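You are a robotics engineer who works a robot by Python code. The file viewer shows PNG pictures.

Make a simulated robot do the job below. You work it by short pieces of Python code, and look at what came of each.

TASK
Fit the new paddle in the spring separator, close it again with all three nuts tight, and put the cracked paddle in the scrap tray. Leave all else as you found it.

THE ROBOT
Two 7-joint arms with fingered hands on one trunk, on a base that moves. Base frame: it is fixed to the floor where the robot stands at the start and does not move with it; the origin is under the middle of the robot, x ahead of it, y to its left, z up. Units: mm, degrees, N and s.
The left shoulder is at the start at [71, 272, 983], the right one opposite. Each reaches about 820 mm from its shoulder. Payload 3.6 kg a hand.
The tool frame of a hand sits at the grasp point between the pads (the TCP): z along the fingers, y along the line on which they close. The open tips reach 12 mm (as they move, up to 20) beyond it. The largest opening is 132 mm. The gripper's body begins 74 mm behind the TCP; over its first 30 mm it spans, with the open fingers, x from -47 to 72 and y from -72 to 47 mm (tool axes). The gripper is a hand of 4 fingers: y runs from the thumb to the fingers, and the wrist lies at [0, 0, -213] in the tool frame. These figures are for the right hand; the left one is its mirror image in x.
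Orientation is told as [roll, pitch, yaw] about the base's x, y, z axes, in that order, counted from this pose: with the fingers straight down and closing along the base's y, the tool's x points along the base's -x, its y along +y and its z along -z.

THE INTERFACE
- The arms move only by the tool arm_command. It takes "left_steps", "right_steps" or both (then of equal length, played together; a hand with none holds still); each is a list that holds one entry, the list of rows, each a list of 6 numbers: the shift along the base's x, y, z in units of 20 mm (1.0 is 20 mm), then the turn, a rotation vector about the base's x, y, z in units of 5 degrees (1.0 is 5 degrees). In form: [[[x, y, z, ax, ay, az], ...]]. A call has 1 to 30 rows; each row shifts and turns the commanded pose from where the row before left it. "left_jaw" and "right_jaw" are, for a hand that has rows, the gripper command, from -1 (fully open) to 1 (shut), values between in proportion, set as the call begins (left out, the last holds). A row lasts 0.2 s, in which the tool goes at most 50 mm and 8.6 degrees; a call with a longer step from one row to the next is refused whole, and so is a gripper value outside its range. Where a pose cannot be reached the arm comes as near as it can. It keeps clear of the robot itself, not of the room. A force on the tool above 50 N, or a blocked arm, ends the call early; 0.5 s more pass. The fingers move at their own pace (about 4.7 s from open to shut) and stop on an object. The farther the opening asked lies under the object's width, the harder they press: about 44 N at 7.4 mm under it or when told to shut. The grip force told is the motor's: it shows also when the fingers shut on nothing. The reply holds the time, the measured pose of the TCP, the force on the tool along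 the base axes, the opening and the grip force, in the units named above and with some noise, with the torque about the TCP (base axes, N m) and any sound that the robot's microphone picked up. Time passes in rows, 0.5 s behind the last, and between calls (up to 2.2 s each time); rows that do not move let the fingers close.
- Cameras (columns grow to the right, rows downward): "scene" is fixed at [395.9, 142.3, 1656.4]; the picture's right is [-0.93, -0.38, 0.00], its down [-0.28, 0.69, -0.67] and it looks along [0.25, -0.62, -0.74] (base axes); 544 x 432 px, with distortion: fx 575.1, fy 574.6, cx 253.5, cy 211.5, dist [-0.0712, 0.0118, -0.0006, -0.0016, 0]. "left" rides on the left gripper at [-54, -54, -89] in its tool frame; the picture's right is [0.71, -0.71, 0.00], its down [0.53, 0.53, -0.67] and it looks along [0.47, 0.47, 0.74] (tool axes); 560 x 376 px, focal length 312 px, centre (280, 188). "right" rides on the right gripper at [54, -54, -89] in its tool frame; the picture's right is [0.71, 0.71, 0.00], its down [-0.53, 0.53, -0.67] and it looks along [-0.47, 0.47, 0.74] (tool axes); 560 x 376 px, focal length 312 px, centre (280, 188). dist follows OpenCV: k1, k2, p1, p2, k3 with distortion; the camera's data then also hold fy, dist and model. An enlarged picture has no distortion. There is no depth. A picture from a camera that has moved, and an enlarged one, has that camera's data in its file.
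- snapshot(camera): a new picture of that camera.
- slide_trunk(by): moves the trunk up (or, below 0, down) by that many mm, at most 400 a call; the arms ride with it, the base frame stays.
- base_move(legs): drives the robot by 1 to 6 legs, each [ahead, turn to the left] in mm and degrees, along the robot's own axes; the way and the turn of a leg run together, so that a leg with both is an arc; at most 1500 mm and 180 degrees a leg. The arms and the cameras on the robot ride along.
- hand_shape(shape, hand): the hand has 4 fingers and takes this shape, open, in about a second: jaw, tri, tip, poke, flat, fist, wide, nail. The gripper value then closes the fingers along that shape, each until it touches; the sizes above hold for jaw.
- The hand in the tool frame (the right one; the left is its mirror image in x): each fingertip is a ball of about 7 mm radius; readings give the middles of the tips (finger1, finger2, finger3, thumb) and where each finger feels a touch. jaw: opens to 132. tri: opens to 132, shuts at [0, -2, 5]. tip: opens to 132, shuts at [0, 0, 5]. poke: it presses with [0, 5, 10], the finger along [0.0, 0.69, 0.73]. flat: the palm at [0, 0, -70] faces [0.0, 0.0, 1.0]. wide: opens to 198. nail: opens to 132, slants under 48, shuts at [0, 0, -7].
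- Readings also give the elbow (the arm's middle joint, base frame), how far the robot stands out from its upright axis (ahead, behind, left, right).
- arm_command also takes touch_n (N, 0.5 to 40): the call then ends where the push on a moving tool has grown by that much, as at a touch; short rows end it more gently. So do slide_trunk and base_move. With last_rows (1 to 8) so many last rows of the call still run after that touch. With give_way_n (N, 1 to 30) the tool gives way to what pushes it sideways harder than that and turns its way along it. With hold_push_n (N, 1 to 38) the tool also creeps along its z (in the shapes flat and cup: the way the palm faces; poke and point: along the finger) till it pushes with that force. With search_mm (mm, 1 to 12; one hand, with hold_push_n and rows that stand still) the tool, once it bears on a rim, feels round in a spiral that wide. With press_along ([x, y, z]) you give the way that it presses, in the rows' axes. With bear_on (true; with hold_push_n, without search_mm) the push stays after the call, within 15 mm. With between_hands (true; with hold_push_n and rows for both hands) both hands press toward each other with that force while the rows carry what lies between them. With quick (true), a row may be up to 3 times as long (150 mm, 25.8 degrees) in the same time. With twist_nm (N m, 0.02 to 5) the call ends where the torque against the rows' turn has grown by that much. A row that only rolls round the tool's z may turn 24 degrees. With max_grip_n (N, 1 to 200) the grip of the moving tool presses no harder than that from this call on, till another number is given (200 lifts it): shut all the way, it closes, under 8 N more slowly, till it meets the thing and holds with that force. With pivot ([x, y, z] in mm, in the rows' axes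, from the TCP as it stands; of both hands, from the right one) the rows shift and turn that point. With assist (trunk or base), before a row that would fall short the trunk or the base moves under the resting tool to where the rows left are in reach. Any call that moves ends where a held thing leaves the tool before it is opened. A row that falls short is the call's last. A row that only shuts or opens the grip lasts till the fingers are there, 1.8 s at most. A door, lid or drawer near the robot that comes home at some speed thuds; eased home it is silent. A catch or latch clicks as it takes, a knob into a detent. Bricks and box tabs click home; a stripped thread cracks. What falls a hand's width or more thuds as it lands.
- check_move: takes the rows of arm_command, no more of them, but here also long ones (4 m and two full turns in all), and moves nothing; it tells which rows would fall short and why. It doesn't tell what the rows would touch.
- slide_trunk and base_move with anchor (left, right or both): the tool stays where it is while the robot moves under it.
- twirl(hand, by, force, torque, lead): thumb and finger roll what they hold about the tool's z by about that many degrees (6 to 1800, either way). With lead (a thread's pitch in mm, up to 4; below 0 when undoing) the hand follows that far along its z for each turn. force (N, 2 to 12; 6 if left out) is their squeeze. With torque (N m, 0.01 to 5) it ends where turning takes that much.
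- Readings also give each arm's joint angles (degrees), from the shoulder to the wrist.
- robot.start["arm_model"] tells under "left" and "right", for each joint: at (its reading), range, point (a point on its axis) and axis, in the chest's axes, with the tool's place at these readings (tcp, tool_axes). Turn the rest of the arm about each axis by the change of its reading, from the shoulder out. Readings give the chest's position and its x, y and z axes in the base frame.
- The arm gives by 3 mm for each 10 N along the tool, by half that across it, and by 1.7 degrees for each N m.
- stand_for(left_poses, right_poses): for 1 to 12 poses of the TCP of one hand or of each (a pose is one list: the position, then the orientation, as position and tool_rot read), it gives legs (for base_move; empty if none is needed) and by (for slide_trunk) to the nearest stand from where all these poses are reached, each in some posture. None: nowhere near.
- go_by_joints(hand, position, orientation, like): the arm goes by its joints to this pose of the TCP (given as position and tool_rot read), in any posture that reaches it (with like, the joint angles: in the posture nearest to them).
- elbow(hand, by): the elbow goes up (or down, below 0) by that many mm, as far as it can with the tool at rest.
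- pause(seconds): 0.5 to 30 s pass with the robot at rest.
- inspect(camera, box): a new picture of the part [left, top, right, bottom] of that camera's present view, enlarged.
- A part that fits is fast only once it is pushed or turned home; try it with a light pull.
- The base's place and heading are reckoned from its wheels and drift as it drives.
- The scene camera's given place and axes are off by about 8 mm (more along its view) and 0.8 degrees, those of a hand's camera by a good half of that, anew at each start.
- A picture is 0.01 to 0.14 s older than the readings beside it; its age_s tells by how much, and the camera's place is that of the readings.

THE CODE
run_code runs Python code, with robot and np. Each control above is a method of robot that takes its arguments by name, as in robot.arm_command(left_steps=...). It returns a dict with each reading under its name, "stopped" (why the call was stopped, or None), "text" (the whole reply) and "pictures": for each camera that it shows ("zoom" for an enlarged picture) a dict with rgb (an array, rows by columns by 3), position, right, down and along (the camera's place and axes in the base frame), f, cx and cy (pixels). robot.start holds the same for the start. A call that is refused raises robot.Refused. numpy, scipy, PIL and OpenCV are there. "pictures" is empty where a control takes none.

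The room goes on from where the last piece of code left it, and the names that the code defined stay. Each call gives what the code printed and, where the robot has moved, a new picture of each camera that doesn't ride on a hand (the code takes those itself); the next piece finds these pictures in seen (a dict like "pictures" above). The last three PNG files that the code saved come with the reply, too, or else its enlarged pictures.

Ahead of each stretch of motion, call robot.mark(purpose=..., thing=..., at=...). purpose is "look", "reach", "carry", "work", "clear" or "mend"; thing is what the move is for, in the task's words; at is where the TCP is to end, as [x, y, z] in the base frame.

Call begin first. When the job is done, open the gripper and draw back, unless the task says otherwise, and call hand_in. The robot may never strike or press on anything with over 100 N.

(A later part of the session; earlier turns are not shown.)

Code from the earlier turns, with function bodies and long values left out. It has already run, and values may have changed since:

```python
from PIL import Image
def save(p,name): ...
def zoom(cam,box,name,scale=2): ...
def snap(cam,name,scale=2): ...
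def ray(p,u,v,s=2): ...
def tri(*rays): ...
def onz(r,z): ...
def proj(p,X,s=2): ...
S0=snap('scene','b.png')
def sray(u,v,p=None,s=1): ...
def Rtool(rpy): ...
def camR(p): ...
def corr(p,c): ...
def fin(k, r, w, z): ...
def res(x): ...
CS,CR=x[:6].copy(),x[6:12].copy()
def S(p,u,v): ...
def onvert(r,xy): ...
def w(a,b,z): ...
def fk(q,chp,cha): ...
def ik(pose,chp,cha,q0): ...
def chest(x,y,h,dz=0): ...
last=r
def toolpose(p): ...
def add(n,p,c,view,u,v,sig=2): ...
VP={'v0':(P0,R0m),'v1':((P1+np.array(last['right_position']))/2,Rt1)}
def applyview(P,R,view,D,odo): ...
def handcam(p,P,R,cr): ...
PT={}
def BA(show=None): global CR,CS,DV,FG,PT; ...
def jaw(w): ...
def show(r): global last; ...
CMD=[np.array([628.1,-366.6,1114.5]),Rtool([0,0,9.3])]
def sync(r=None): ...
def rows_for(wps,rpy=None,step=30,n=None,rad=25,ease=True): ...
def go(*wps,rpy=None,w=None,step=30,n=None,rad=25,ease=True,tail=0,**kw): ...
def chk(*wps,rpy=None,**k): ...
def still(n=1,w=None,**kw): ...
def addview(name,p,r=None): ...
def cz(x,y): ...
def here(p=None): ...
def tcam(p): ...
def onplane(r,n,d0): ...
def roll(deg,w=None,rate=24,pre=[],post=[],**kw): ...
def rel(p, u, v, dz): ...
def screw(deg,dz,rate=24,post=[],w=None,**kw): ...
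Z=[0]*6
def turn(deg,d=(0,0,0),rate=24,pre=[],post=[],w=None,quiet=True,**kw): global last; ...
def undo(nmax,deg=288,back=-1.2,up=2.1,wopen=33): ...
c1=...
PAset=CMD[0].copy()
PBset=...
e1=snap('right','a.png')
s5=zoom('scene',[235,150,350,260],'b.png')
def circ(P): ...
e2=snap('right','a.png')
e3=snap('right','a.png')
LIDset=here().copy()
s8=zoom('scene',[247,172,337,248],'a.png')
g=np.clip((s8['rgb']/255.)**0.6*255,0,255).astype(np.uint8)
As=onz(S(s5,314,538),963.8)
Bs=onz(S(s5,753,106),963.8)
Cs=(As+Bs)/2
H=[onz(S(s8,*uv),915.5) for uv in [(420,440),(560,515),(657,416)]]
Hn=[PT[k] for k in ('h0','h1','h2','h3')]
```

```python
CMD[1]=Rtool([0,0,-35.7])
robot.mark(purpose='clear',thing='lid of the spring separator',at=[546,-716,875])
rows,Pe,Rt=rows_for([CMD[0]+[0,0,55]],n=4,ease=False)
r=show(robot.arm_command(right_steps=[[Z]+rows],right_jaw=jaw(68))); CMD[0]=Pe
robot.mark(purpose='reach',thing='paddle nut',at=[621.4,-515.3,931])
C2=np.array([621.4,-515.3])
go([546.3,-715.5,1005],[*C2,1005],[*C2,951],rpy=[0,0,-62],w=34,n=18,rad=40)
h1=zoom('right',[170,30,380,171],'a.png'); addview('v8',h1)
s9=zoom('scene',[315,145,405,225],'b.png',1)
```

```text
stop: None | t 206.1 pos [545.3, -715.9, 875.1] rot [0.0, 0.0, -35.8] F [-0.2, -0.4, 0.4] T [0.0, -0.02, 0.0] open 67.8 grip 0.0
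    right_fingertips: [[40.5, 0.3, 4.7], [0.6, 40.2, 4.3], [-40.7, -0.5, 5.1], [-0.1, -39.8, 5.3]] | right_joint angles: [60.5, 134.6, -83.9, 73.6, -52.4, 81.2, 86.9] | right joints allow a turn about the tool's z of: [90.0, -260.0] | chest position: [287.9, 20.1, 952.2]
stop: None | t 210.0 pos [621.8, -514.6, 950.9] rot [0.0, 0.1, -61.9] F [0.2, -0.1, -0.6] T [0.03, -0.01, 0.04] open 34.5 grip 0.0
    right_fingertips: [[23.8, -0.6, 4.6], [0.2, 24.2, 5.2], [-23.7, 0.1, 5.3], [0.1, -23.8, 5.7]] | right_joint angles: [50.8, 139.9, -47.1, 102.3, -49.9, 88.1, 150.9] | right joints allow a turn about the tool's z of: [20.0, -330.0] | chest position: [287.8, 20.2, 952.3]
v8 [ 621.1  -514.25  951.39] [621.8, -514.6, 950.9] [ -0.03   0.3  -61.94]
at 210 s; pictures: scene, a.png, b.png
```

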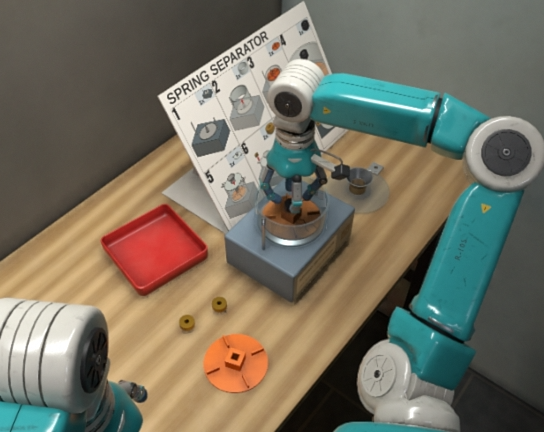

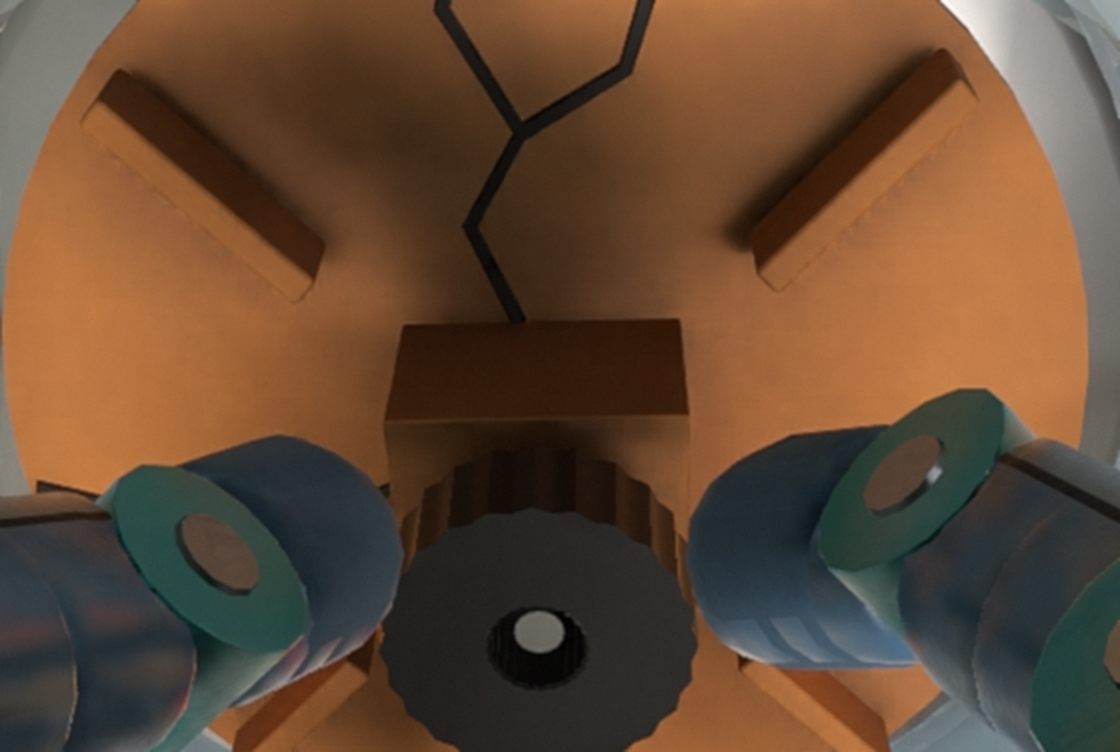

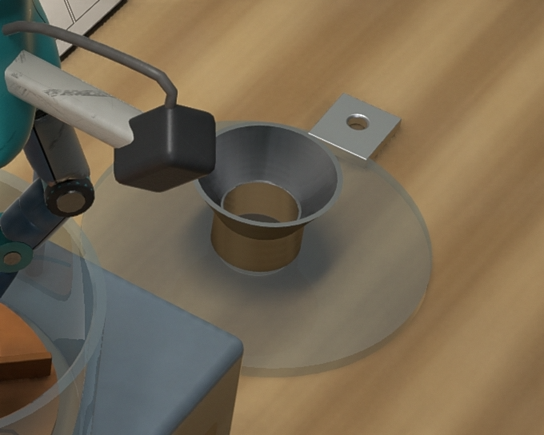

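```python
for dz in (20,21,22): print(dz,rel(h1,538,647,dz),np.linalg.norm(rel(h1,381,643,dz)-rel(h1,697,643,dz)))
e_=rel(h1,689,414,36)-rel(h1,385,421,36); print(e_,np.degrees(np.arctan2(e_[1],e_[0])))
o=rel(h1,538,647,20.9)
CMD[0]=VP['v8'][0].copy()
go(CMD[0]+[o[0],o[1],-20.3],n=4)
still(2,w=0,max_grip_n=20)
h2=zoom('right',[170,90,380,231],'a.png'); print(toolpose(h2)[0])
print(robot.check_move(right_steps=[[[0,0,0,0,0,4.5]]*14])['text'])
```

```text
20 [  0.22  -1.03 -20.01] 26.0072280365014
21 [  0.88  -1.27 -21.01] 26.237489454318883
22 [  1.53  -1.51 -22.01] 26.467750872136357
[ 6.72 24.88  0.09] 74.88464462396068
stop: None | t 211.2 pos [622.8, -517.9, 929.7] rot [0.0, 0.4, -61.9] F [-0.8, 0.5, 0.4] T [0.0, -0.01, 0.0] open 34.5 grip 0.0
    right_fingertips: [[23.8, -0.6, 4.6], [0.2, 24.2, 5.2], [-23.7, 0.1, 5.3], [0.1, -23.8, 5.7]] | right_joint angles: [50.7, 139.6, -50.1, 104.3, -50.7, 84.4, 150.8] | right joints allow a turn about the tool's z of: [30.0, -330.0] | chest position: [287.9, 20.2, 952.3]
stop: None | t 212.6 pos [623.2, -517.6, 929.5] rot [0.0, 0.4, -62.0] F [2.2, -1.1, 0.4] T [0.03, 0.0, -0.03] open 23.8 grip 20.4
    right_mean force: [0.75, 0.01, 0.01] | right_fingertips: [[18.8, 0.2, 5.6], [0.3, 16.0, 5.6], [-14.5, -0.1, 3.8], [-0.6, -16.6, 4.6]] | right_touch: [[15.9, -1.0, 5.3], [0.9, 11.8, 4.5], [-11.4, 0.2, 3.6], [0.9, -14.3, 3.9]] | right_joint angles: [50.6, 139.5, -50.1, 104.3, -50.7, 84.4, 150.8] | right joints allow a turn about the tool's z of: [30.0, -330.0] | chest position: [288.3, 20.0, 952.2]
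[ 623.25 -517.4   928.8 ]
every row is in reach
right fingertips at the last pose, as now bent (base frame): [[628.0, -498.0, 926.0], [637.0, -521.0, 926.0], [618.0, -531.0, 927.0], [606.0, -512.0, 926.0]]
at 213 s; pictures: scene, a.png
```

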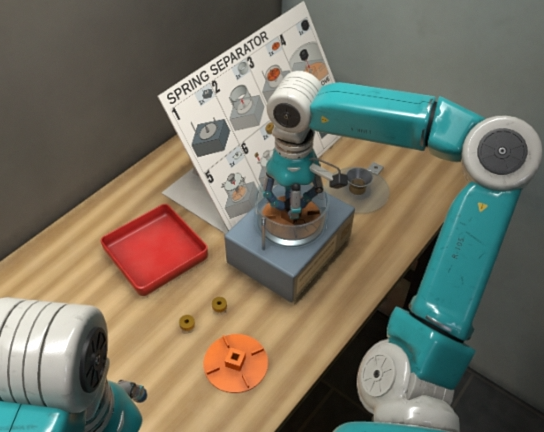

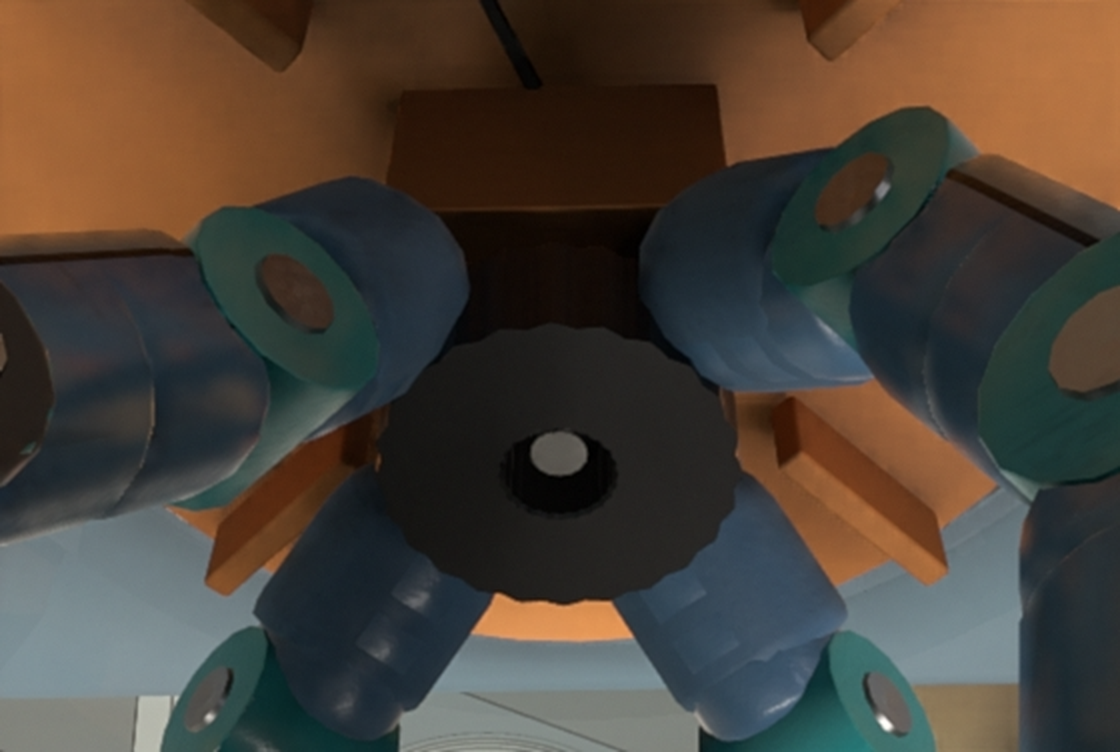

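```python
def tc(r=None):
    r=r or last; t=np.array(r['right_touch'],float); f=np.array(r['right_fingertips'])
    c=np.array([(t[0,0]+t[2,0]+f[0,0]+f[2,0])/4,(t[1,1]+t[3,1]+f[1,1]+f[3,1])/4,0]); return c,Rtool(r['right_tool_rot'])@c
print(tc())
here()
go(CMD[0]+[-1.2,1.3,0.3],n=1,ease=False,tail=3); print(tc())
```

```text
(array([ 2.2 , -0.78,  0.  ]), array([-1.72,  1.58,  0.02]))
stop: None | t 213.5 pos [622.9, -517.5, 929.5] rot [0.1, 0.3, -62.0] F [6.2, -4.4, 0.1] T [0.02, -0.01, -0.03] open 23.8 grip 19.8
    right_mean force: [5.64, -3.88, 0.42] | right_fingertips: [[18.8, 0.2, 5.6], [0.3, 16.0, 5.6], [-14.5, -0.1, 3.8], [0.4, -16.6, 4.5]] | right_touch: [[15.4, -1.3, 4.4], [1.4, 11.8, 5.0], [-11.1, 0.1, 4.3], [1.3, -12.9, 3.7]] | right_joint angles: [50.7, 139.8, -50.1, 104.6, -50.7, 84.2, 150.9] | right joints allow a turn about the tool's z of: [20.0, -330.0] | chest position: [289.0, 20.2, 952.6]
(array([ 2.15, -0.43,  0.  ]), array([-1.38,  1.7 ,  0.01]))
at 214 s; pictures: scene
```

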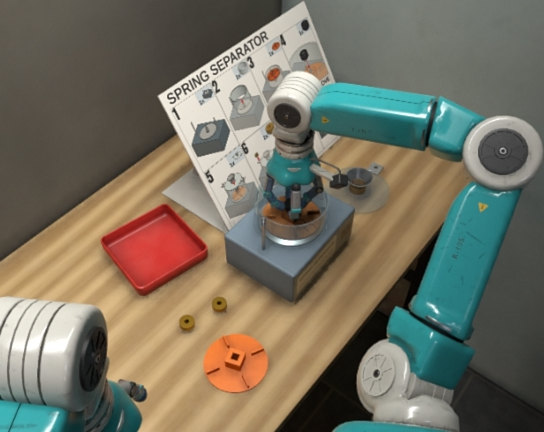

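```python
robot.mark(purpose='mend',thing='paddle nut',at=[621.6,-515.9,930])
go(CMD[0]+[-0.2,0.3,0.5],n=1,ease=False,w=32,tail=2)
h3=zoom('right',[170,90,380,231],'a.png'); print(toolpose(h3)[0])
```

```text
stop: None | t 216.1 pos [619.7, -514.8, 931.4] rot [0.0, 0.4, -62.0] F [0.8, -1.5, -0.6] T [-0.01, 0.04, -0.05] open 30.1 grip 0.1
    right_mean force: [0.59, -0.74, -0.4] | right_fingertips: [[21.4, 1.0, 5.0], [-0.1, 19.8, 5.7], [-19.4, 0.5, 4.1], [0.3, -21.9, 5.3]] | right_touch: [-, [-1.0, 14.0, 5.9], [-14.4, 1.0, 4.1], -] | right_joint angles: [50.7, 140.1, -49.9, 104.6, -50.4, 84.6, 150.8] | right joints allow a turn about the tool's z of: [20.0, -330.0] | chest position: [287.2, 21.7, 952.8]
[ 620.3  -514.7   932.16]
at 216 s; pictures: scene, a.png
```

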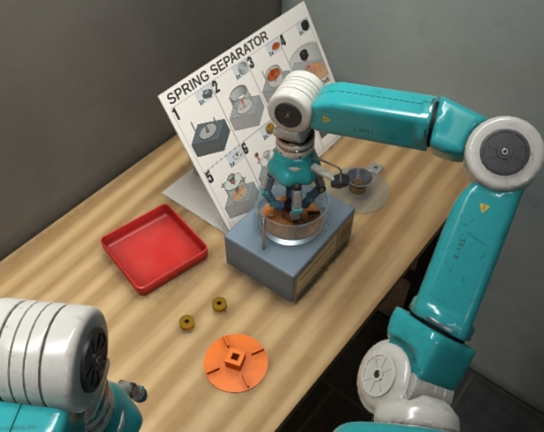

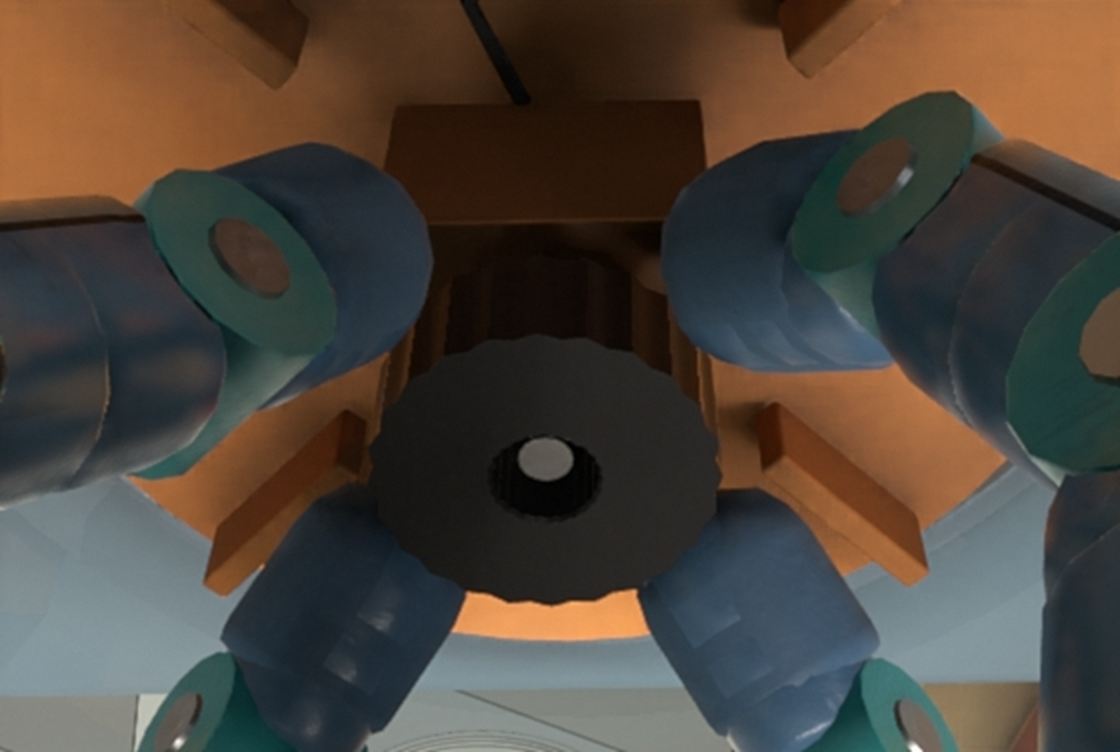

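```python
go(CMD[0]+[0.7,-0.3,-0.3],n=1,ease=False,w=0,tail=3); print(tc())
h4=zoom('right',[170,90,380,231],'a.png',1); print(toolpose(h4)[0])
```

```text
stop: None | t 217.4 pos [620.1, -513.1, 931.2] rot [-0.2, 0.5, -61.9] F [-2.8, 2.5, -0.3] T [-0.02, 0.01, -0.03] open 25.4 grip 20.0
    right_mean force: [-2.68, 2.22, 0.09] | right_fingertips: [[15.2, 0.0, 4.7], [-0.2, 16.5, 2.4], [-18.1, 0.3, 4.5], [0.6, -15.9, 3.7]] | right_touch: [[12.2, 0.2, 4.0], [-0.3, 14.2, 3.1], [-14.3, 1.2, 4.5], [-1.1, -13.4, 3.5]] | right_joint angles: [50.6, 140.0, -49.9, 104.8, -50.4, 84.5, 151.0] | right joints allow a turn about the tool's z of: [30.0, -330.0] | chest position: [286.8, 21.9, 952.8]
(array([-1.25,  0.35,  0.  ]), array([ 0.9 , -0.94, -0.01]))
[ 619.47 -514.65  931.14]
at 217 s; pictures: scene, a.png
```

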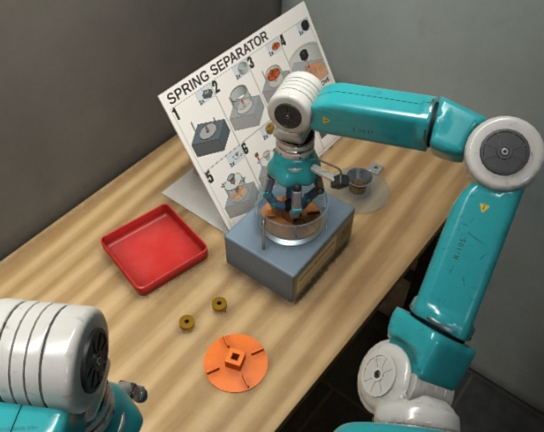

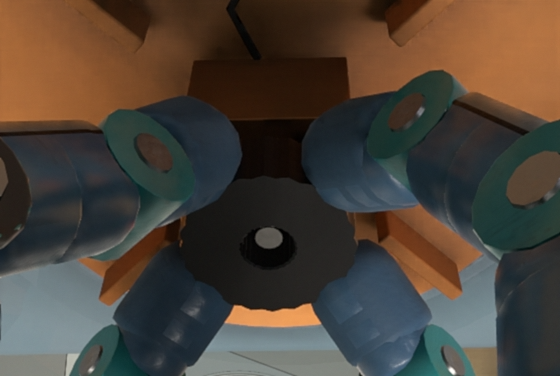

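```python
robot.mark(purpose='work',thing='paddle nut',at=[621.4,-515.3,937])
r=turn(300,(-0.1,0.1,2.0),rate=16,post=[Z]*2,twist_nm=0.7); print(tc())
h5=zoom('right',[170,90,380,231],'a.png',1); print(toolpose(h5)[0])
s10=zoom('scene',[247,172,337,248],'b.png',1)
```

```text
300 stop: None t 221.7 [622.1, -512.3, 931.1] [-0.5, 0.0, -122.1] F [-1.66, 3.27, -3.04] T [0.0, -0.02, -0.03] o 25.4 g 20.3 j [101.5, -138.1] [[11.7, 0.8, 3.3], [-1.0, 14.0, 4.0], [-14.8, 1.2, 4.5], [-1.3, -11.9, 4.6]] []
(array([-1.45,  1.08,  0.  ]), array([ 0.14, -1.8 , -0.01]))
[ 620.46 -514.87  932.41]
at 222 s; pictures: scene, a.png, b.png
```

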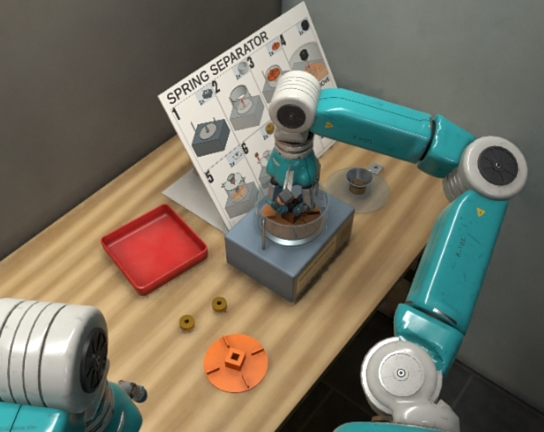

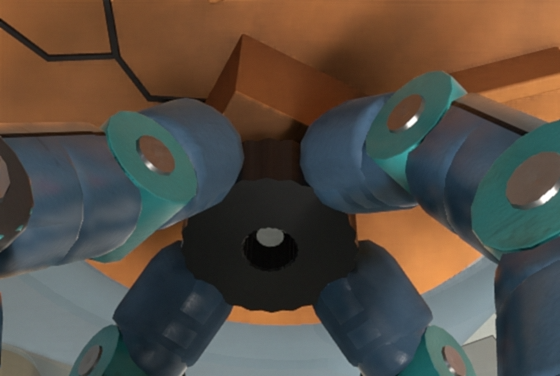

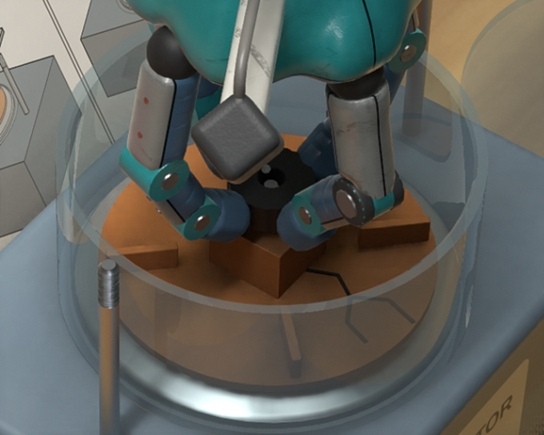

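```python
def undo(nmax,deg=300,back=-1.4,up=2.4,wopen=34):
    for i in range(nmax):
        F=np.array(last.get('right_mean force',[0,0,0])); c=np.clip(F[:2]*0.07+0.35*tc()[1][:2],-.6,.6)
        r=turn(-deg,(c[0],c[1],back+np.clip((F[2]+4.5)*0.1,-.6,.1)),rate=22.5,pre=[Z],w=wopen,twist_nm=0.4)
        if r['stopped']: return 'stop'
        r=turn(deg,(0,0,up),rate=22.5,pre=[Z],post=[Z]*2,w=0,twist_nm=0.6)
        if r['stopped']: return 'stop'
        print('   centre',np.array(r['right_position'])+tc()[1])
        if r['right_mean force'][2]>-1.5: return 'free'
        if np.abs(r['right_mean force']).max()>12: return 'force'
print(undo(5))
h6=zoom('right',[170,90,380,231],'a.png'); print(toolpose(h6)[0])
```

```text
-300 stop: None t 226.2 [622.0, -515.1, 931.9] [-0.1, 0.3, -62.3] F [-0.6, -0.1, 0.4] T [0.03, 0.02, 0.0] o 33.8 g 0.1 j [84.3, 150.6] None []
300 stop: None t 230.6 [621.6, -515.9, 932.3] [-0.1, -0.2, -121.7] F [-2.99, 1.19, -3.47] T [0.03, 0.05, -0.02] o 23.3 g 20.0 j [101.9, -138.4] [[13.3, -1.2, 4.9], [0.8, 13.0, 4.3], [-12.8, 0.5, 4.5], [-0.8, -12.8, 4.2]] []
   centre [ 621.84 -515.7   932.3 ]
-300 stop: None t 235.3 [620.5, -514.5, 933.9] [0.0, 0.1, -62.2] F [-0.2, 0.1, -0.3] T [0.02, -0.02, -0.04] o 33.5 g 0.1 j [85.2, 151.6] None []
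300 stop: None t 239.6 [621.0, -515.4, 933.5] [0.0, -0.1, -121.8] F [-1.18, 2.72, -7.09] T [0.0, 0.02, -0.05] o 22.2 g 20.0 j [102.9, -138.0] [[12.2, -0.4, 4.0], [0.5, 12.9, 4.6], [-13.5, -0.3, 4.9], [0.1, -12.9, 4.8]] []
   centre [ 620.98 -516.    933.5 ]
-300 stop: None t 244.1 [622.4, -514.5, 935.7] [-0.3, 0.2, -62.2] F [0.1, -0.4, 0.8] T [0.02, 0.01, 0.02] o 34.6 g 0.0 j [86.9, 152.4] None []
300 stop: None t 248.8 [622.8, -514.7, 936.0] [0.2, 0.1, -121.8] F [1.26, -1.02, -2.64] T [0.0, 0.0, 0.02] o 22.8 g 19.8 j [102.4, -138.2] [[11.9, 0.3, 4.2], [0.2, 12.2, 4.8], [-13.7, -0.4, 4.7], [-0.4, -14.5, 4.3]] []
   centre [ 621.41 -514.75  935.99]
-300 stop: None t 252.9 [621.1, -515.4, 936.5] [0.0, 0.1, -61.8] F [-0.5, -0.1, 0.1] T [0.03, 0.0, -0.01] o 35.8 g 0.0 j [86.9, 152.1] None []
300 stop: None t 257.6 [622.1, -515.3, 937.4] [0.1, -0.1, -121.8] F [0.09, -0.71, 0.29] T [0.0, 0.04, 0.0] o 22.9 g 20.1 j [103.2, -138.2] [[13.0, -0.2, 4.2], [0.1, 12.4, 4.6], [-13.8, -0.4, 3.4], [0.5, -14.3, 4.1]] []
   centre [ 621.22 -515.2   937.4 ]
free
[ 621.24 -515.8   937.99]
at 258 s; pictures: scene, a.png
```

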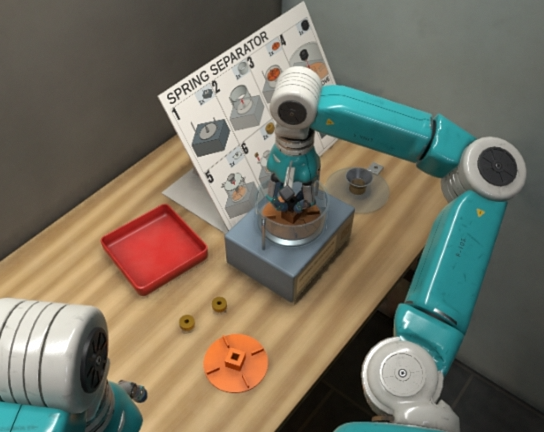

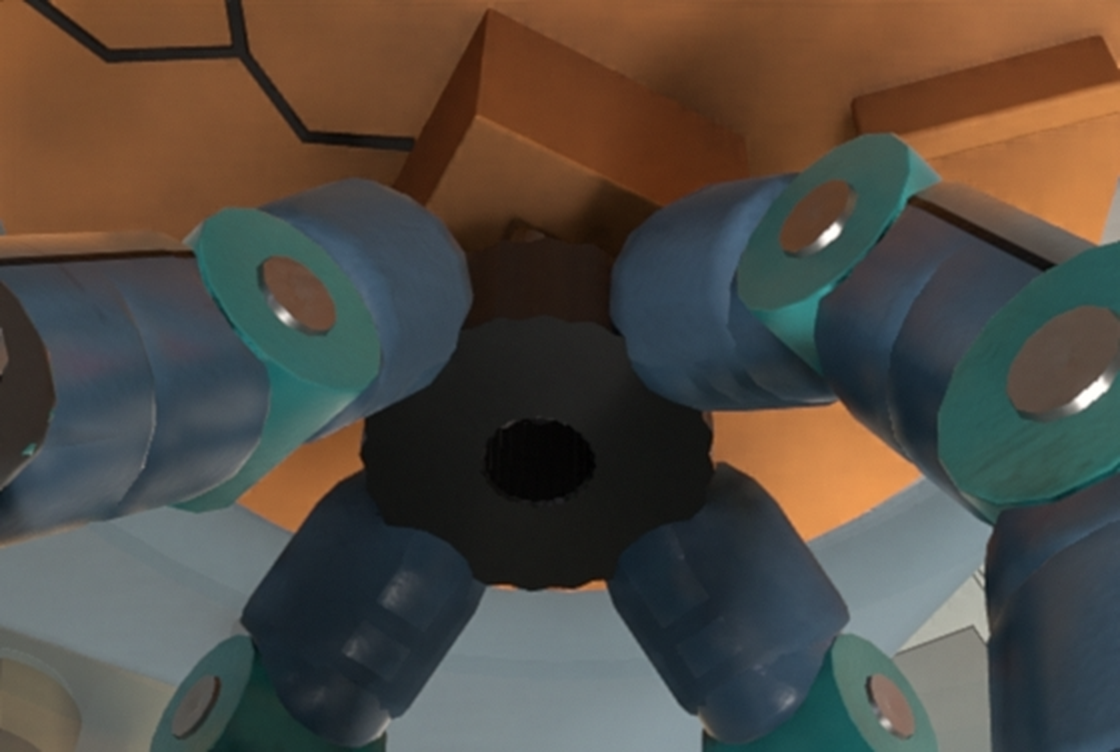

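```python
CMD[0]=np.array([621.7,-515.5,937.7]); CMD[1]=Rtool([0,0,238.2])
robot.mark(purpose='carry',thing='paddle nut',at=[749,-356,817])
r=go(CMD[0]+[0,0,13],n=3,ease=False,touch_n=5)
if not r['stopped']:
    go([621.7,-515.5,1000],[749,-356,1000],[749,-356,825],rpy=[0,0,118],n=21,rad=35)
    r=go([749,-356,812],n=7,ease=False,touch_n=2.5)
    PKset=here().copy(); print(PKset)
    c3=snap('right','a.png',1)
    s11=zoom('scene',[247,172,337,248],'b.png')
```

```text
stop: None | t 258.8 pos [621.4, -515.3, 953.5] rot [0.1, -0.1, -121.9] F [-0.2, 0.0, 1.0] T [0.01, -0.02, 0.01] open 23.3 grip 19.9
    right_fingertips: [[16.4, -0.2, 5.0], [0.6, 15.6, 4.3], [-17.1, -0.4, 4.3], [-0.1, -16.9, 4.0]] | right_touch: [[12.6, -0.3, 4.7], [0.4, 12.2, 4.2], [-13.5, -0.3, 4.0], [-0.1, -14.5, 4.3]] | right_joint angles: [92.0, 128.9, -67.1, 103.8, -65.9, 105.9, -137.8] | right joints allow a turn about the tool's z of: [320.0, -30.0] | chest position: [287.7, 21.6, 952.0]
stop: None | t 264.1 pos [749.2, -354.3, 825.3] rot [-0.1, 0.1, 117.9] F [0.7, 0.2, 0.9] T [-0.02, 0.0, 0.02] open 23.2 grip 19.9
    right_fingertips: [[16.4, -0.2, 5.0], [0.6, 15.6, 4.3], [-17.1, -0.4, 4.3], [-0.3, -18.0, 4.2]] | right_touch: [[12.9, 0.4, 5.1], [0.3, 11.9, 5.0], [-12.9, 0.0, 4.4], [0.0, -13.8, 5.3]] | right_joint angles: [-22.8, 135.3, 18.9, 101.9, -51.6, 65.0, -1.8] | right joints allow a turn about the tool's z of: [180.0, -170.0] | chest position: [287.7, 21.6, 952.3]
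stop: stopped in row 7 (right hand): the force on the tool changed by as much as was asked; the commanded pose now lies on the row's line, as far along as the tool got | t 266.0 pos [749.3, -354.4, 815.8] rot [-0.1, 0.1, 118.0] F [0.6, 0.2, 1.4] T [0.01, -0.01, 0.0] open 23.3 grip 20.1
    right_fingertips: [[16.4, -0.2, 5.0], [0.6, 15.6, 4.3], [-17.1, -0.4, 4.3], [-0.3, -18.0, 4.2]] | right_touch: [[13.1, 0.4, 5.2], [0.3, 11.2, 4.3], [-12.6, 0.0, 5.2], [-0.5, -14.1, 5.1]] | right_joint angles: [-24.1, 135.6, 18.9, 102.2, -51.8, 63.4, -1.9] | right joints allow a turn about the tool's z of: [180.0, -170.0] | chest position: [287.7, 21.6, 952.3] | stopped in row 7 (right hand): the force on the tool changed by as much as was asked; the commanded pose now lies on the row's line, as far along as the tool got
[ 748.75 -354.66  816.27]
at 266 s; pictures: scene, a.png, b.png
```

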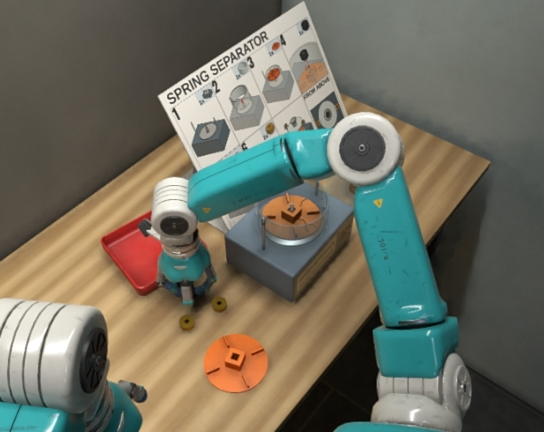

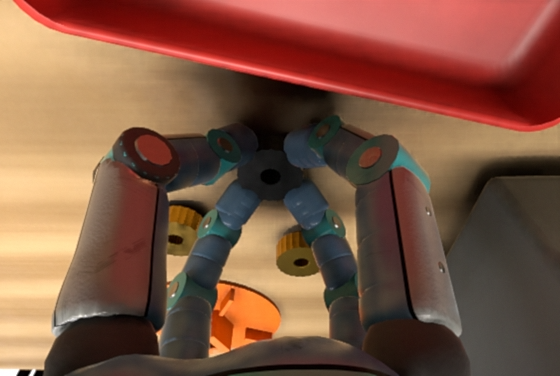

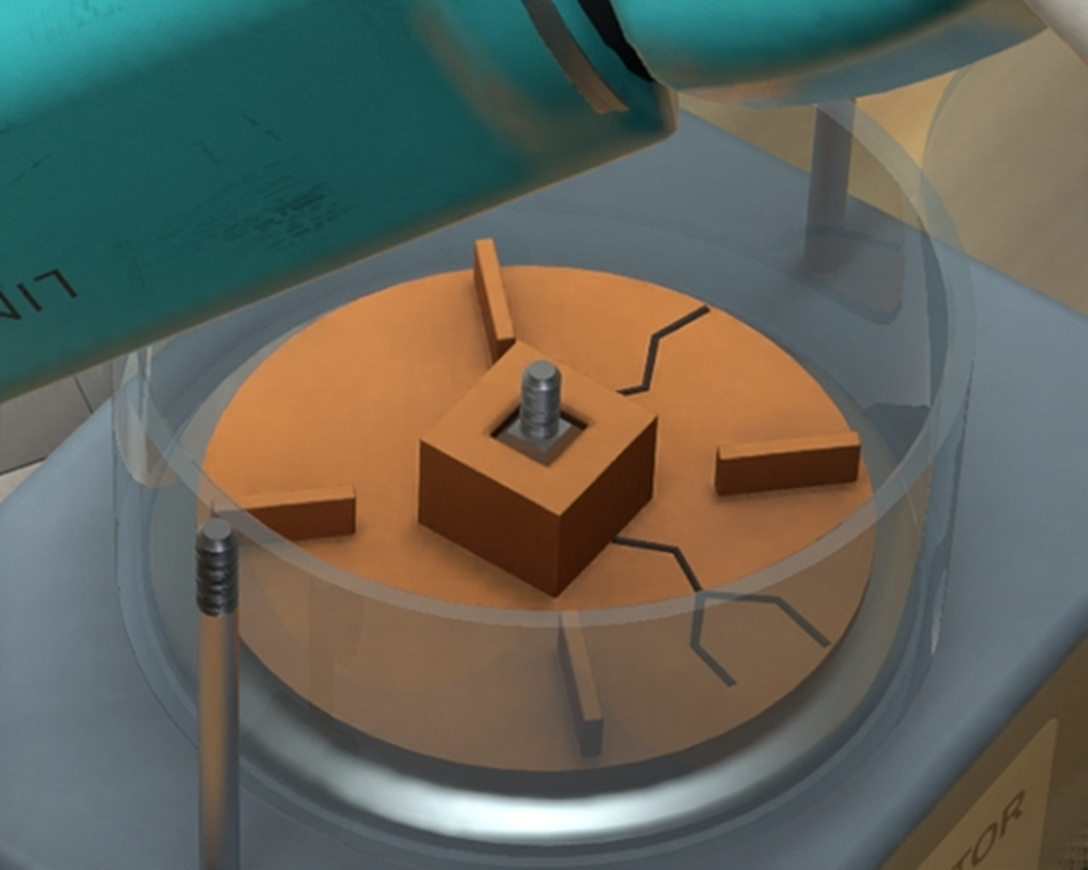

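```python
Sc=corr(S0,CS)
T=[onz(sray(*uv,p=Sc,s=2),825) for uv in [(199,481),(331,404),(419,497),(281,581)]]; print(T,np.mean(T,0))
CMD[1]=Rtool([0,0,118])
robot.mark(purpose='clear',thing='paddle nut',at=[749,-355,816])
still(1,w=33)
robot.mark(purpose='reach',thing='cracked paddle',at=[621.4,-515.3,914])
go([749,-354.6,1000],[*C2,1000],[*C2,932],rpy=[0,0,75],n=17,rad=35)
i1=zoom('right',[170,60,380,201],'a.png'); addview('v9',i1)
s12=zoom('scene',[90,190,240,340],'b.png')
```

```text
[array([ 952.08, -386.14,  825.  ]), array([ 884.85, -519.63,  825.  ]), array([ 753.31, -446.61,  825.  ]), array([ 823.58, -317.57,  825.  ])] [ 853.45 -417.49  825.  ]
stop: None | t 267.3 pos [749.2, -354.4, 815.5] rot [-0.1, 0.1, 118.0] F [-0.8, 0.5, -0.6] T [0.0, 0.0, 0.02] open 32.8 grip 0.1
    right_mean force: [0.01, 0.23, 0.52] | right_fingertips: [[22.5, 0.2, 4.8], [0.3, 22.7, 5.5], [-22.0, 0.0, 4.6], [0.4, -23.6, 5.0]] | right_joint angles: [-24.2, 135.6, 18.9, 102.2, -51.8, 63.4, -1.9] | right joints allow a turn about the tool's z of: [180.0, -170.0] | chest position: [287.8, 21.6, 952.3]
stop: None | t 271.2 pos [620.3, -517.7, 934.2] rot [0.0, 0.0, 75.1] F [-0.3, -0.7, -0.3] T [0.0, 0.04, -0.03] open 33.7 grip 0.1
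    right_fingertips: [[22.5, 0.2, 4.8], [0.3, 22.7, 5.5], [-23.0, -0.4, 4.4], [0.4, -23.6, 5.0]] | right_joint angles: [57.1, 137.7, -52.3, 104.5, -54.0, 87.8, 15.9] | right joints allow a turn about the tool's z of: [160.0, -190.0] | chest position: [287.6, 21.6, 952.5]
v9 [ 619.6  -516.98  933.08] [620.3, -517.7, 934.2] [ 0.09  0.01 75.06]
at 271 s; pictures: scene, a.png, b.png
```

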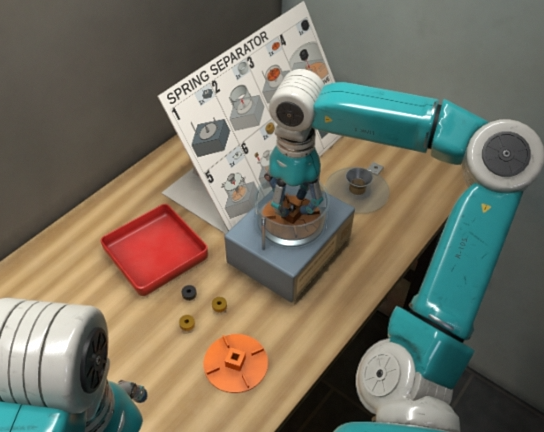

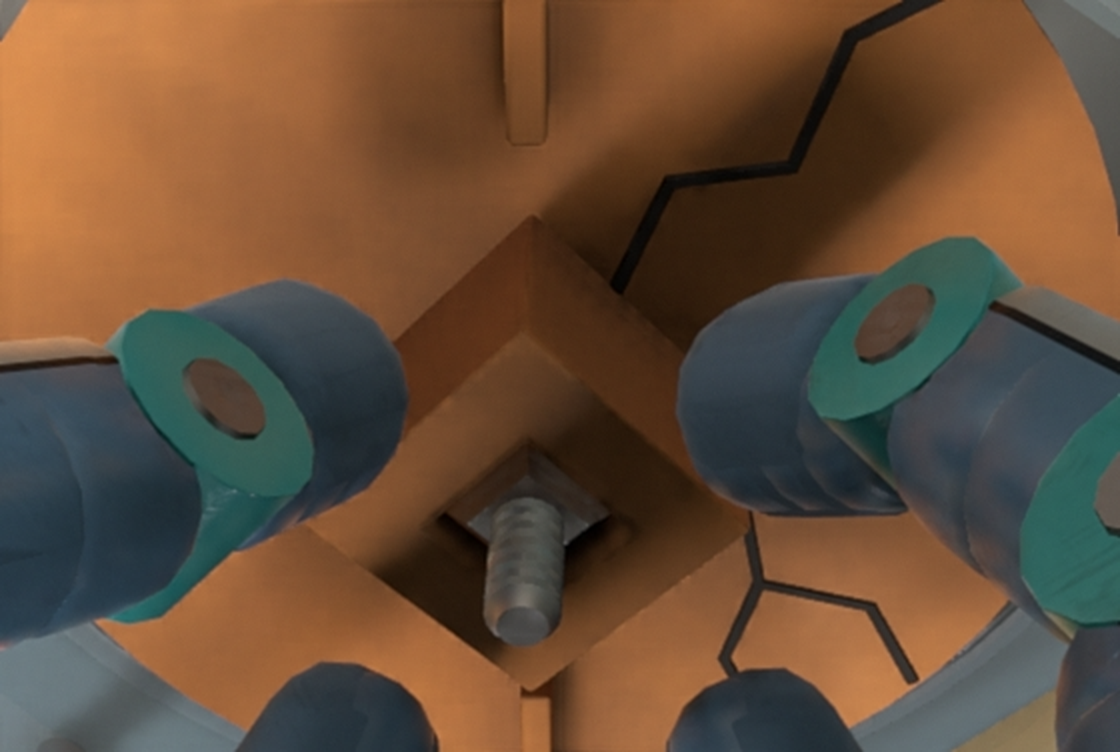

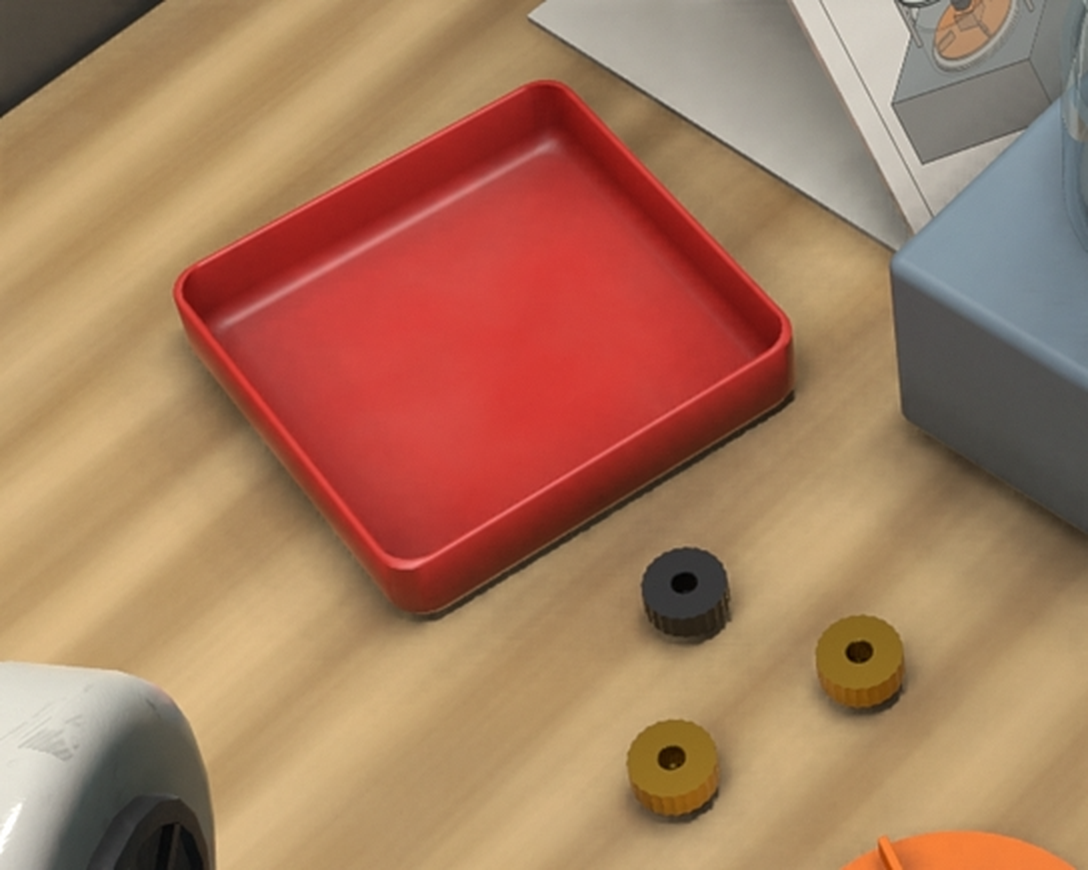

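```python
for dz in (17.3,18.3,19.3):
    Q=np.array([rel(i1,*uv,dz) for uv in [(528,333),(749,528),(524,692),(305,525)]]); print(dz,Q.mean(0),np.linalg.norm(Q[0]-Q[2])/2**.5,np.linalg.norm(Q[1]-Q[3])/2**.5)
print([onz(S(s12,*uv),814.8) for uv in [(859,652),(672,757),(684,583)]],PAset,PBset,PKset)
o=np.mean([rel(i1,*uv,18.3) for uv in [(528,333),(749,528),(524,692),(305,525)]],0)
CMD[0]=VP['v9'][0].copy(); p0=CMD[0].copy()
r=go(p0+[0.8*o[0],0.8*o[1],-4],p0+[0.8*o[0],0.8*o[1],-19.5],n=5,rad=2,ease=False,touch_n=4)
i2=zoom('right',[150,90,400,258],'a.png'); print(toolpose(i2)[0])
```

```text
17.3 [  0.25   3.33 -17.3 ] 25.603996694403104 25.762667642423626
18.3 [ -0.08   3.99 -18.3 ] 25.836239802590867 25.996349988187763
19.3 [ -0.41   4.65 -19.3 ] 26.068482910778656 26.230032333951897
[array([ 689.71, -351.69,  814.8 ]), array([ 724.71, -298.55,  814.8 ]), array([ 749.25, -354.  ,  814.8 ])] [ 689.12 -351.98  815.21] [ 726.01 -298.58  815.93] [ 748.75 -354.66  816.27]
stop: None | t 272.6 pos [621.7, -513.0, 913.0] rot [0.0, 0.0, 75.1] F [0.4, -0.5, 0.0] T [-0.03, 0.0, 0.03] open 33.7 grip 0.0
    right_fingertips: [[22.5, 0.2, 4.8], [0.3, 22.7, 5.5], [-23.0, -0.4, 4.4], [0.4, -23.6, 5.0]] | right_joint angles: [56.8, 137.7, -54.6, 107.5, -54.6, 84.0, 17.0] | right joints allow a turn about the tool's z of: [160.0, -190.0] | chest position: [287.6, 21.5, 952.5]
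[ 619.6  -511.94  912.35]
at 273 s; pictures: scene, a.png
```

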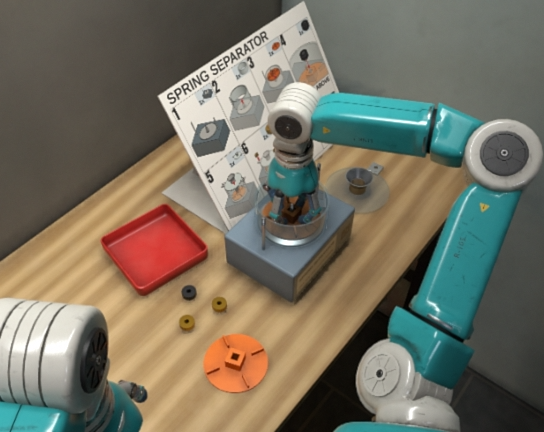

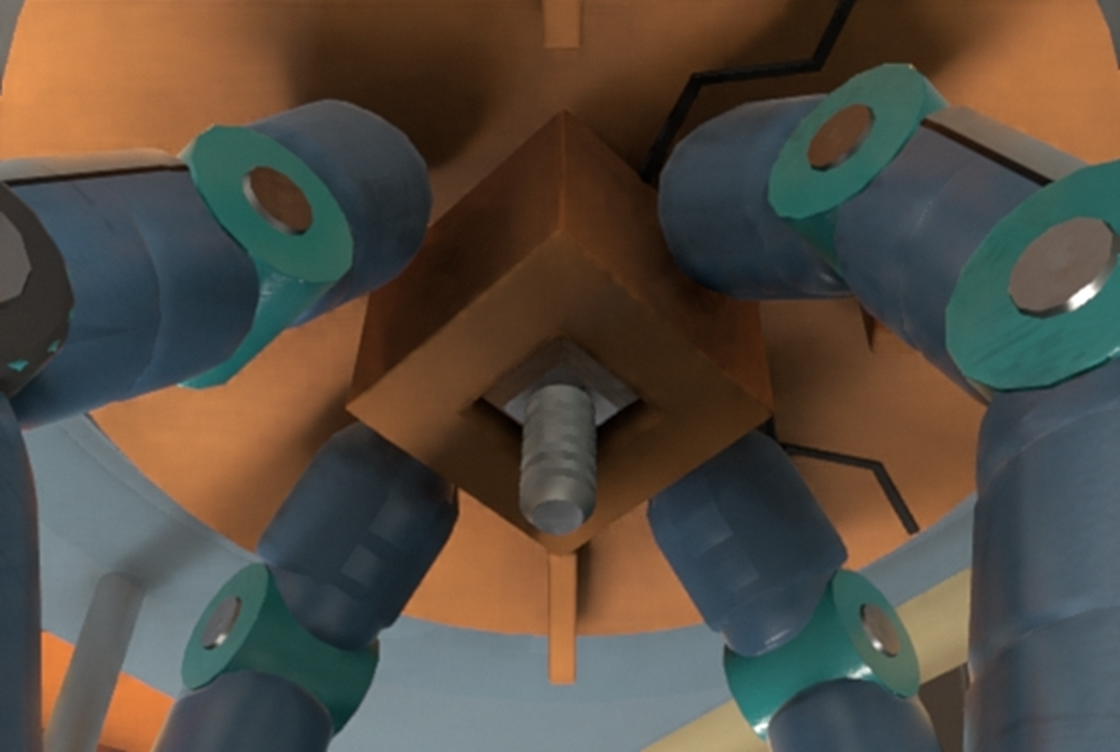

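```python
for dz in (-1.5,-2.5,-3.5):
    Q=np.array([rel(i2,*uv,dz) for uv in [(562,228),(773,411),(559,557),(346,408)]]); print(dz,Q.mean(0),np.linalg.norm(Q[0]-Q[2])/2**.5,np.linalg.norm(Q[1]-Q[3])/2**.5)
still(2,w=0,max_grip_n=14); print(tc()); HUBP=here().copy(); print(HUBP)
robot.mark(purpose='carry',thing='cracked paddle',at=[848,-416,822])
r=go(CMD[0]+[0,0,42],n=9,ease=False,touch_n=9,tail=0)
i3=snap('right','a.png')
chk([*C2,1003],[848,-416,1003],[848,-416,835],rpy=[0,0,93],n=22,rad=30)
```

```text
-1.5 [-0.87 -0.93  1.5 ] 26.107571105234065 26.045506204574313
-2.5 [-0.46 -1.68  2.5 ] 25.822075622487876 25.760689423370454
-3.5 [-0.06 -2.43  3.5 ] 25.53658013974171 25.4758726421666
stop: None | t 274.3 pos [621.9, -513.0, 912.8] rot [0.0, 0.0, 75.1] F [0.2, -0.9, 0.1] T [-0.02, -0.05, -0.01] open 23.1 grip 11.2
    right_mean force: [-0.12, -0.22, 0.17] | right_fingertips: [[19.1, -0.7, 4.8], [1.1, 16.8, 5.4], [-15.5, 0.6, 4.1], [0.3, -17.2, 5.5]] | right_touch: [[15.3, 0.3, 5.1], [0.1, 13.0, 4.8], [-11.1, 0.0, 5.2], [-0.4, -13.3, 4.7]] | right_joint angles: [56.8, 137.7, -54.6, 107.5, -54.6, 84.0, 17.0] | right joints allow a turn about the tool's z of: [160.0, -190.0] | chest position: [287.6, 21.5, 952.5]
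(array([ 1.95, -0.17,  0.  ]), array([-0.33, -1.93,  0.  ]))
[ 620.79 -512.46  912.48]
stop: None | t 276.6 pos [621.2, -514.0, 954.7] rot [0.0, -0.1, 75.1] F [0.2, 0.1, 0.5] T [-0.02, 0.01, 0.02] open 23.0 grip 14.0
    right_fingertips: [[19.1, -0.7, 4.8], [0.4, 16.8, 4.7], [-15.5, 0.6, 4.1], [0.3, -17.2, 5.5]] | right_touch: [[14.7, 0.3, 5.4], [-0.3, 13.2, 4.0], [-11.0, 0.0, 3.7], [0.0, -13.1, 4.4]] | right_joint angles: [56.2, 137.6, -48.0, 102.4, -52.8, 91.6, 16.6] | right joints allow a turn about the tool's z of: [160.0, -200.0] | chest position: [287.6, 21.5, 952.5]
every row is in reach
right fingertips at the last pose, as now bent (base frame): [[849.0, -436.0, 831.0], [831.0, -418.0, 832.0], [848.0, -402.0, 832.0], [865.0, -416.0, 831.0]]
at 277 s; pictures: scene, a.png
```

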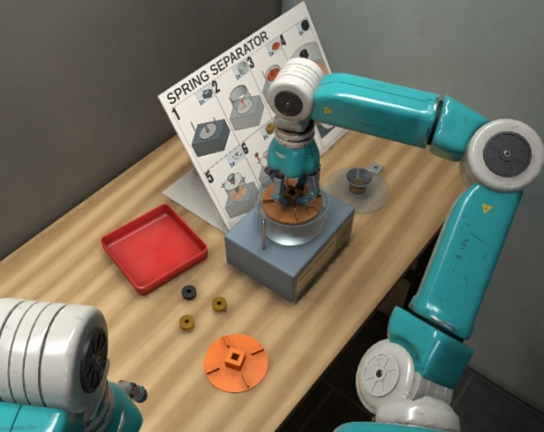

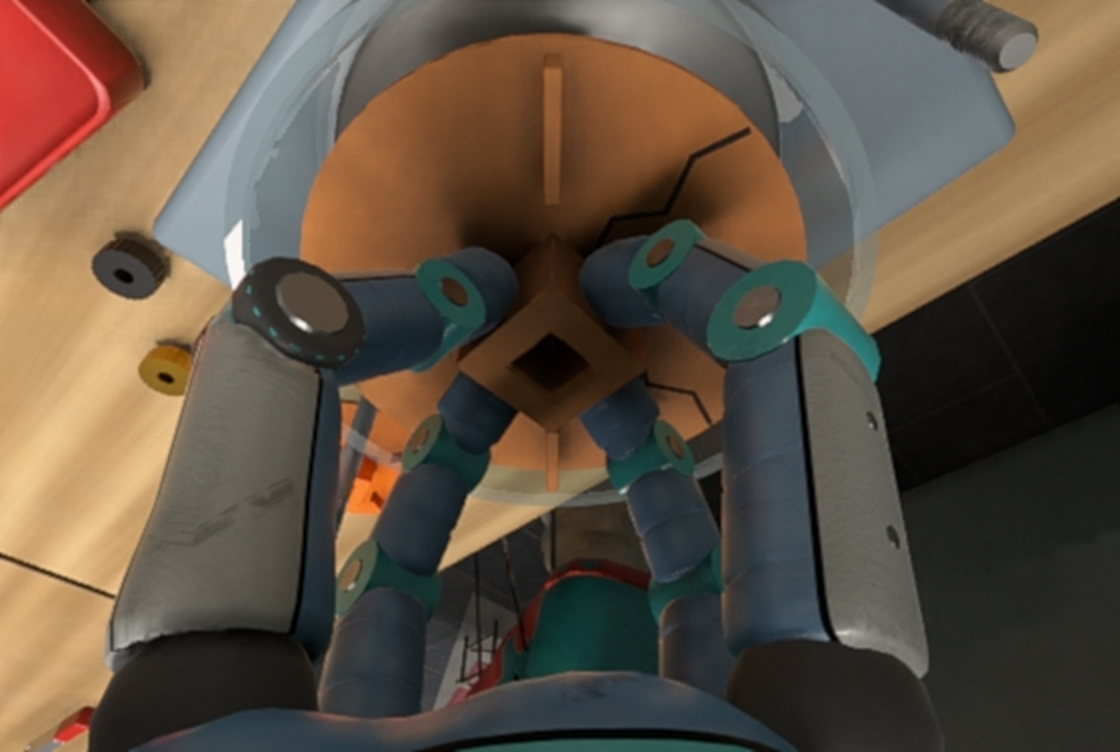

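```python
go([620.8,-513.3,1008],[760,-456,1000],[849,-416,930],[849,-416,832],rpy=[0,0,93],n=22,rad=28)
r=go([849,-416,816],n=8,ease=False,touch_n=2.5)
print(here())
i4=snap('right','a.png',1)
s13=zoom('scene',[247,172,337,248],'b.png')
```

```text
stop: None | t 281.5 pos [847.9, -416.4, 832.8] rot [0.1, 0.3, 92.7] F [-0.8, -0.1, -0.4] T [-0.02, 0.01, 0.03] open 22.4 grip 13.8
    right_fingertips: [[19.1, -0.7, 4.8], [0.5, 17.1, 5.3], [-15.1, -0.6, 4.7], [0.3, -17.2, 5.5]] | right_touch: [[14.7, -0.1, 5.6], [0.6, 13.2, 5.4], [-10.3, -0.5, 4.4], [0.5, -13.0, 5.3]] | right_joint angles: [-51.8, 144.0, 36.6, 62.8, -43.0, 74.8, 1.7] | right joints allow a turn about the tool's z of: [170.0, -180.0] | chest position: [287.9, 21.6, 952.3]
stop: stopped in row 8 (right hand): the force on the tool changed by as much as was asked; the commanded pose now lies on the row's line, as far along as the tool got | t 283.6 pos [850.1, -416.7, 821.6] rot [0.0, 0.2, 92.7] F [0.7, 0.0, -0.3] T [0.02, 0.0, 0.0] open 22.8 grip 14.0
    right_fingertips: [[19.1, -0.7, 4.8], [0.5, 17.1, 5.3], [-15.1, -0.6, 4.7], [0.3, -17.2, 5.5]] | right_touch: [[14.2, -0.7, 4.8], [0.3, 13.2, 5.0], [-11.1, -0.4, 5.2], [0.1, -12.9, 3.9]] | right_joint angles: [-53.0, 144.1, 36.4, 63.4, -42.7, 73.1, 1.6] | right joints allow a turn about the tool's z of: [170.0, -180.0] | chest position: [287.9, 21.6, 952.3] | stopped in row 8 (right hand): the force on the tool changed by as much as was asked; the commanded pose now lies on the row's line, as far along as the tool got
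[ 849.01 -416.69  821.91]
at 284 s; pictures: scene, a.png, b.png
```

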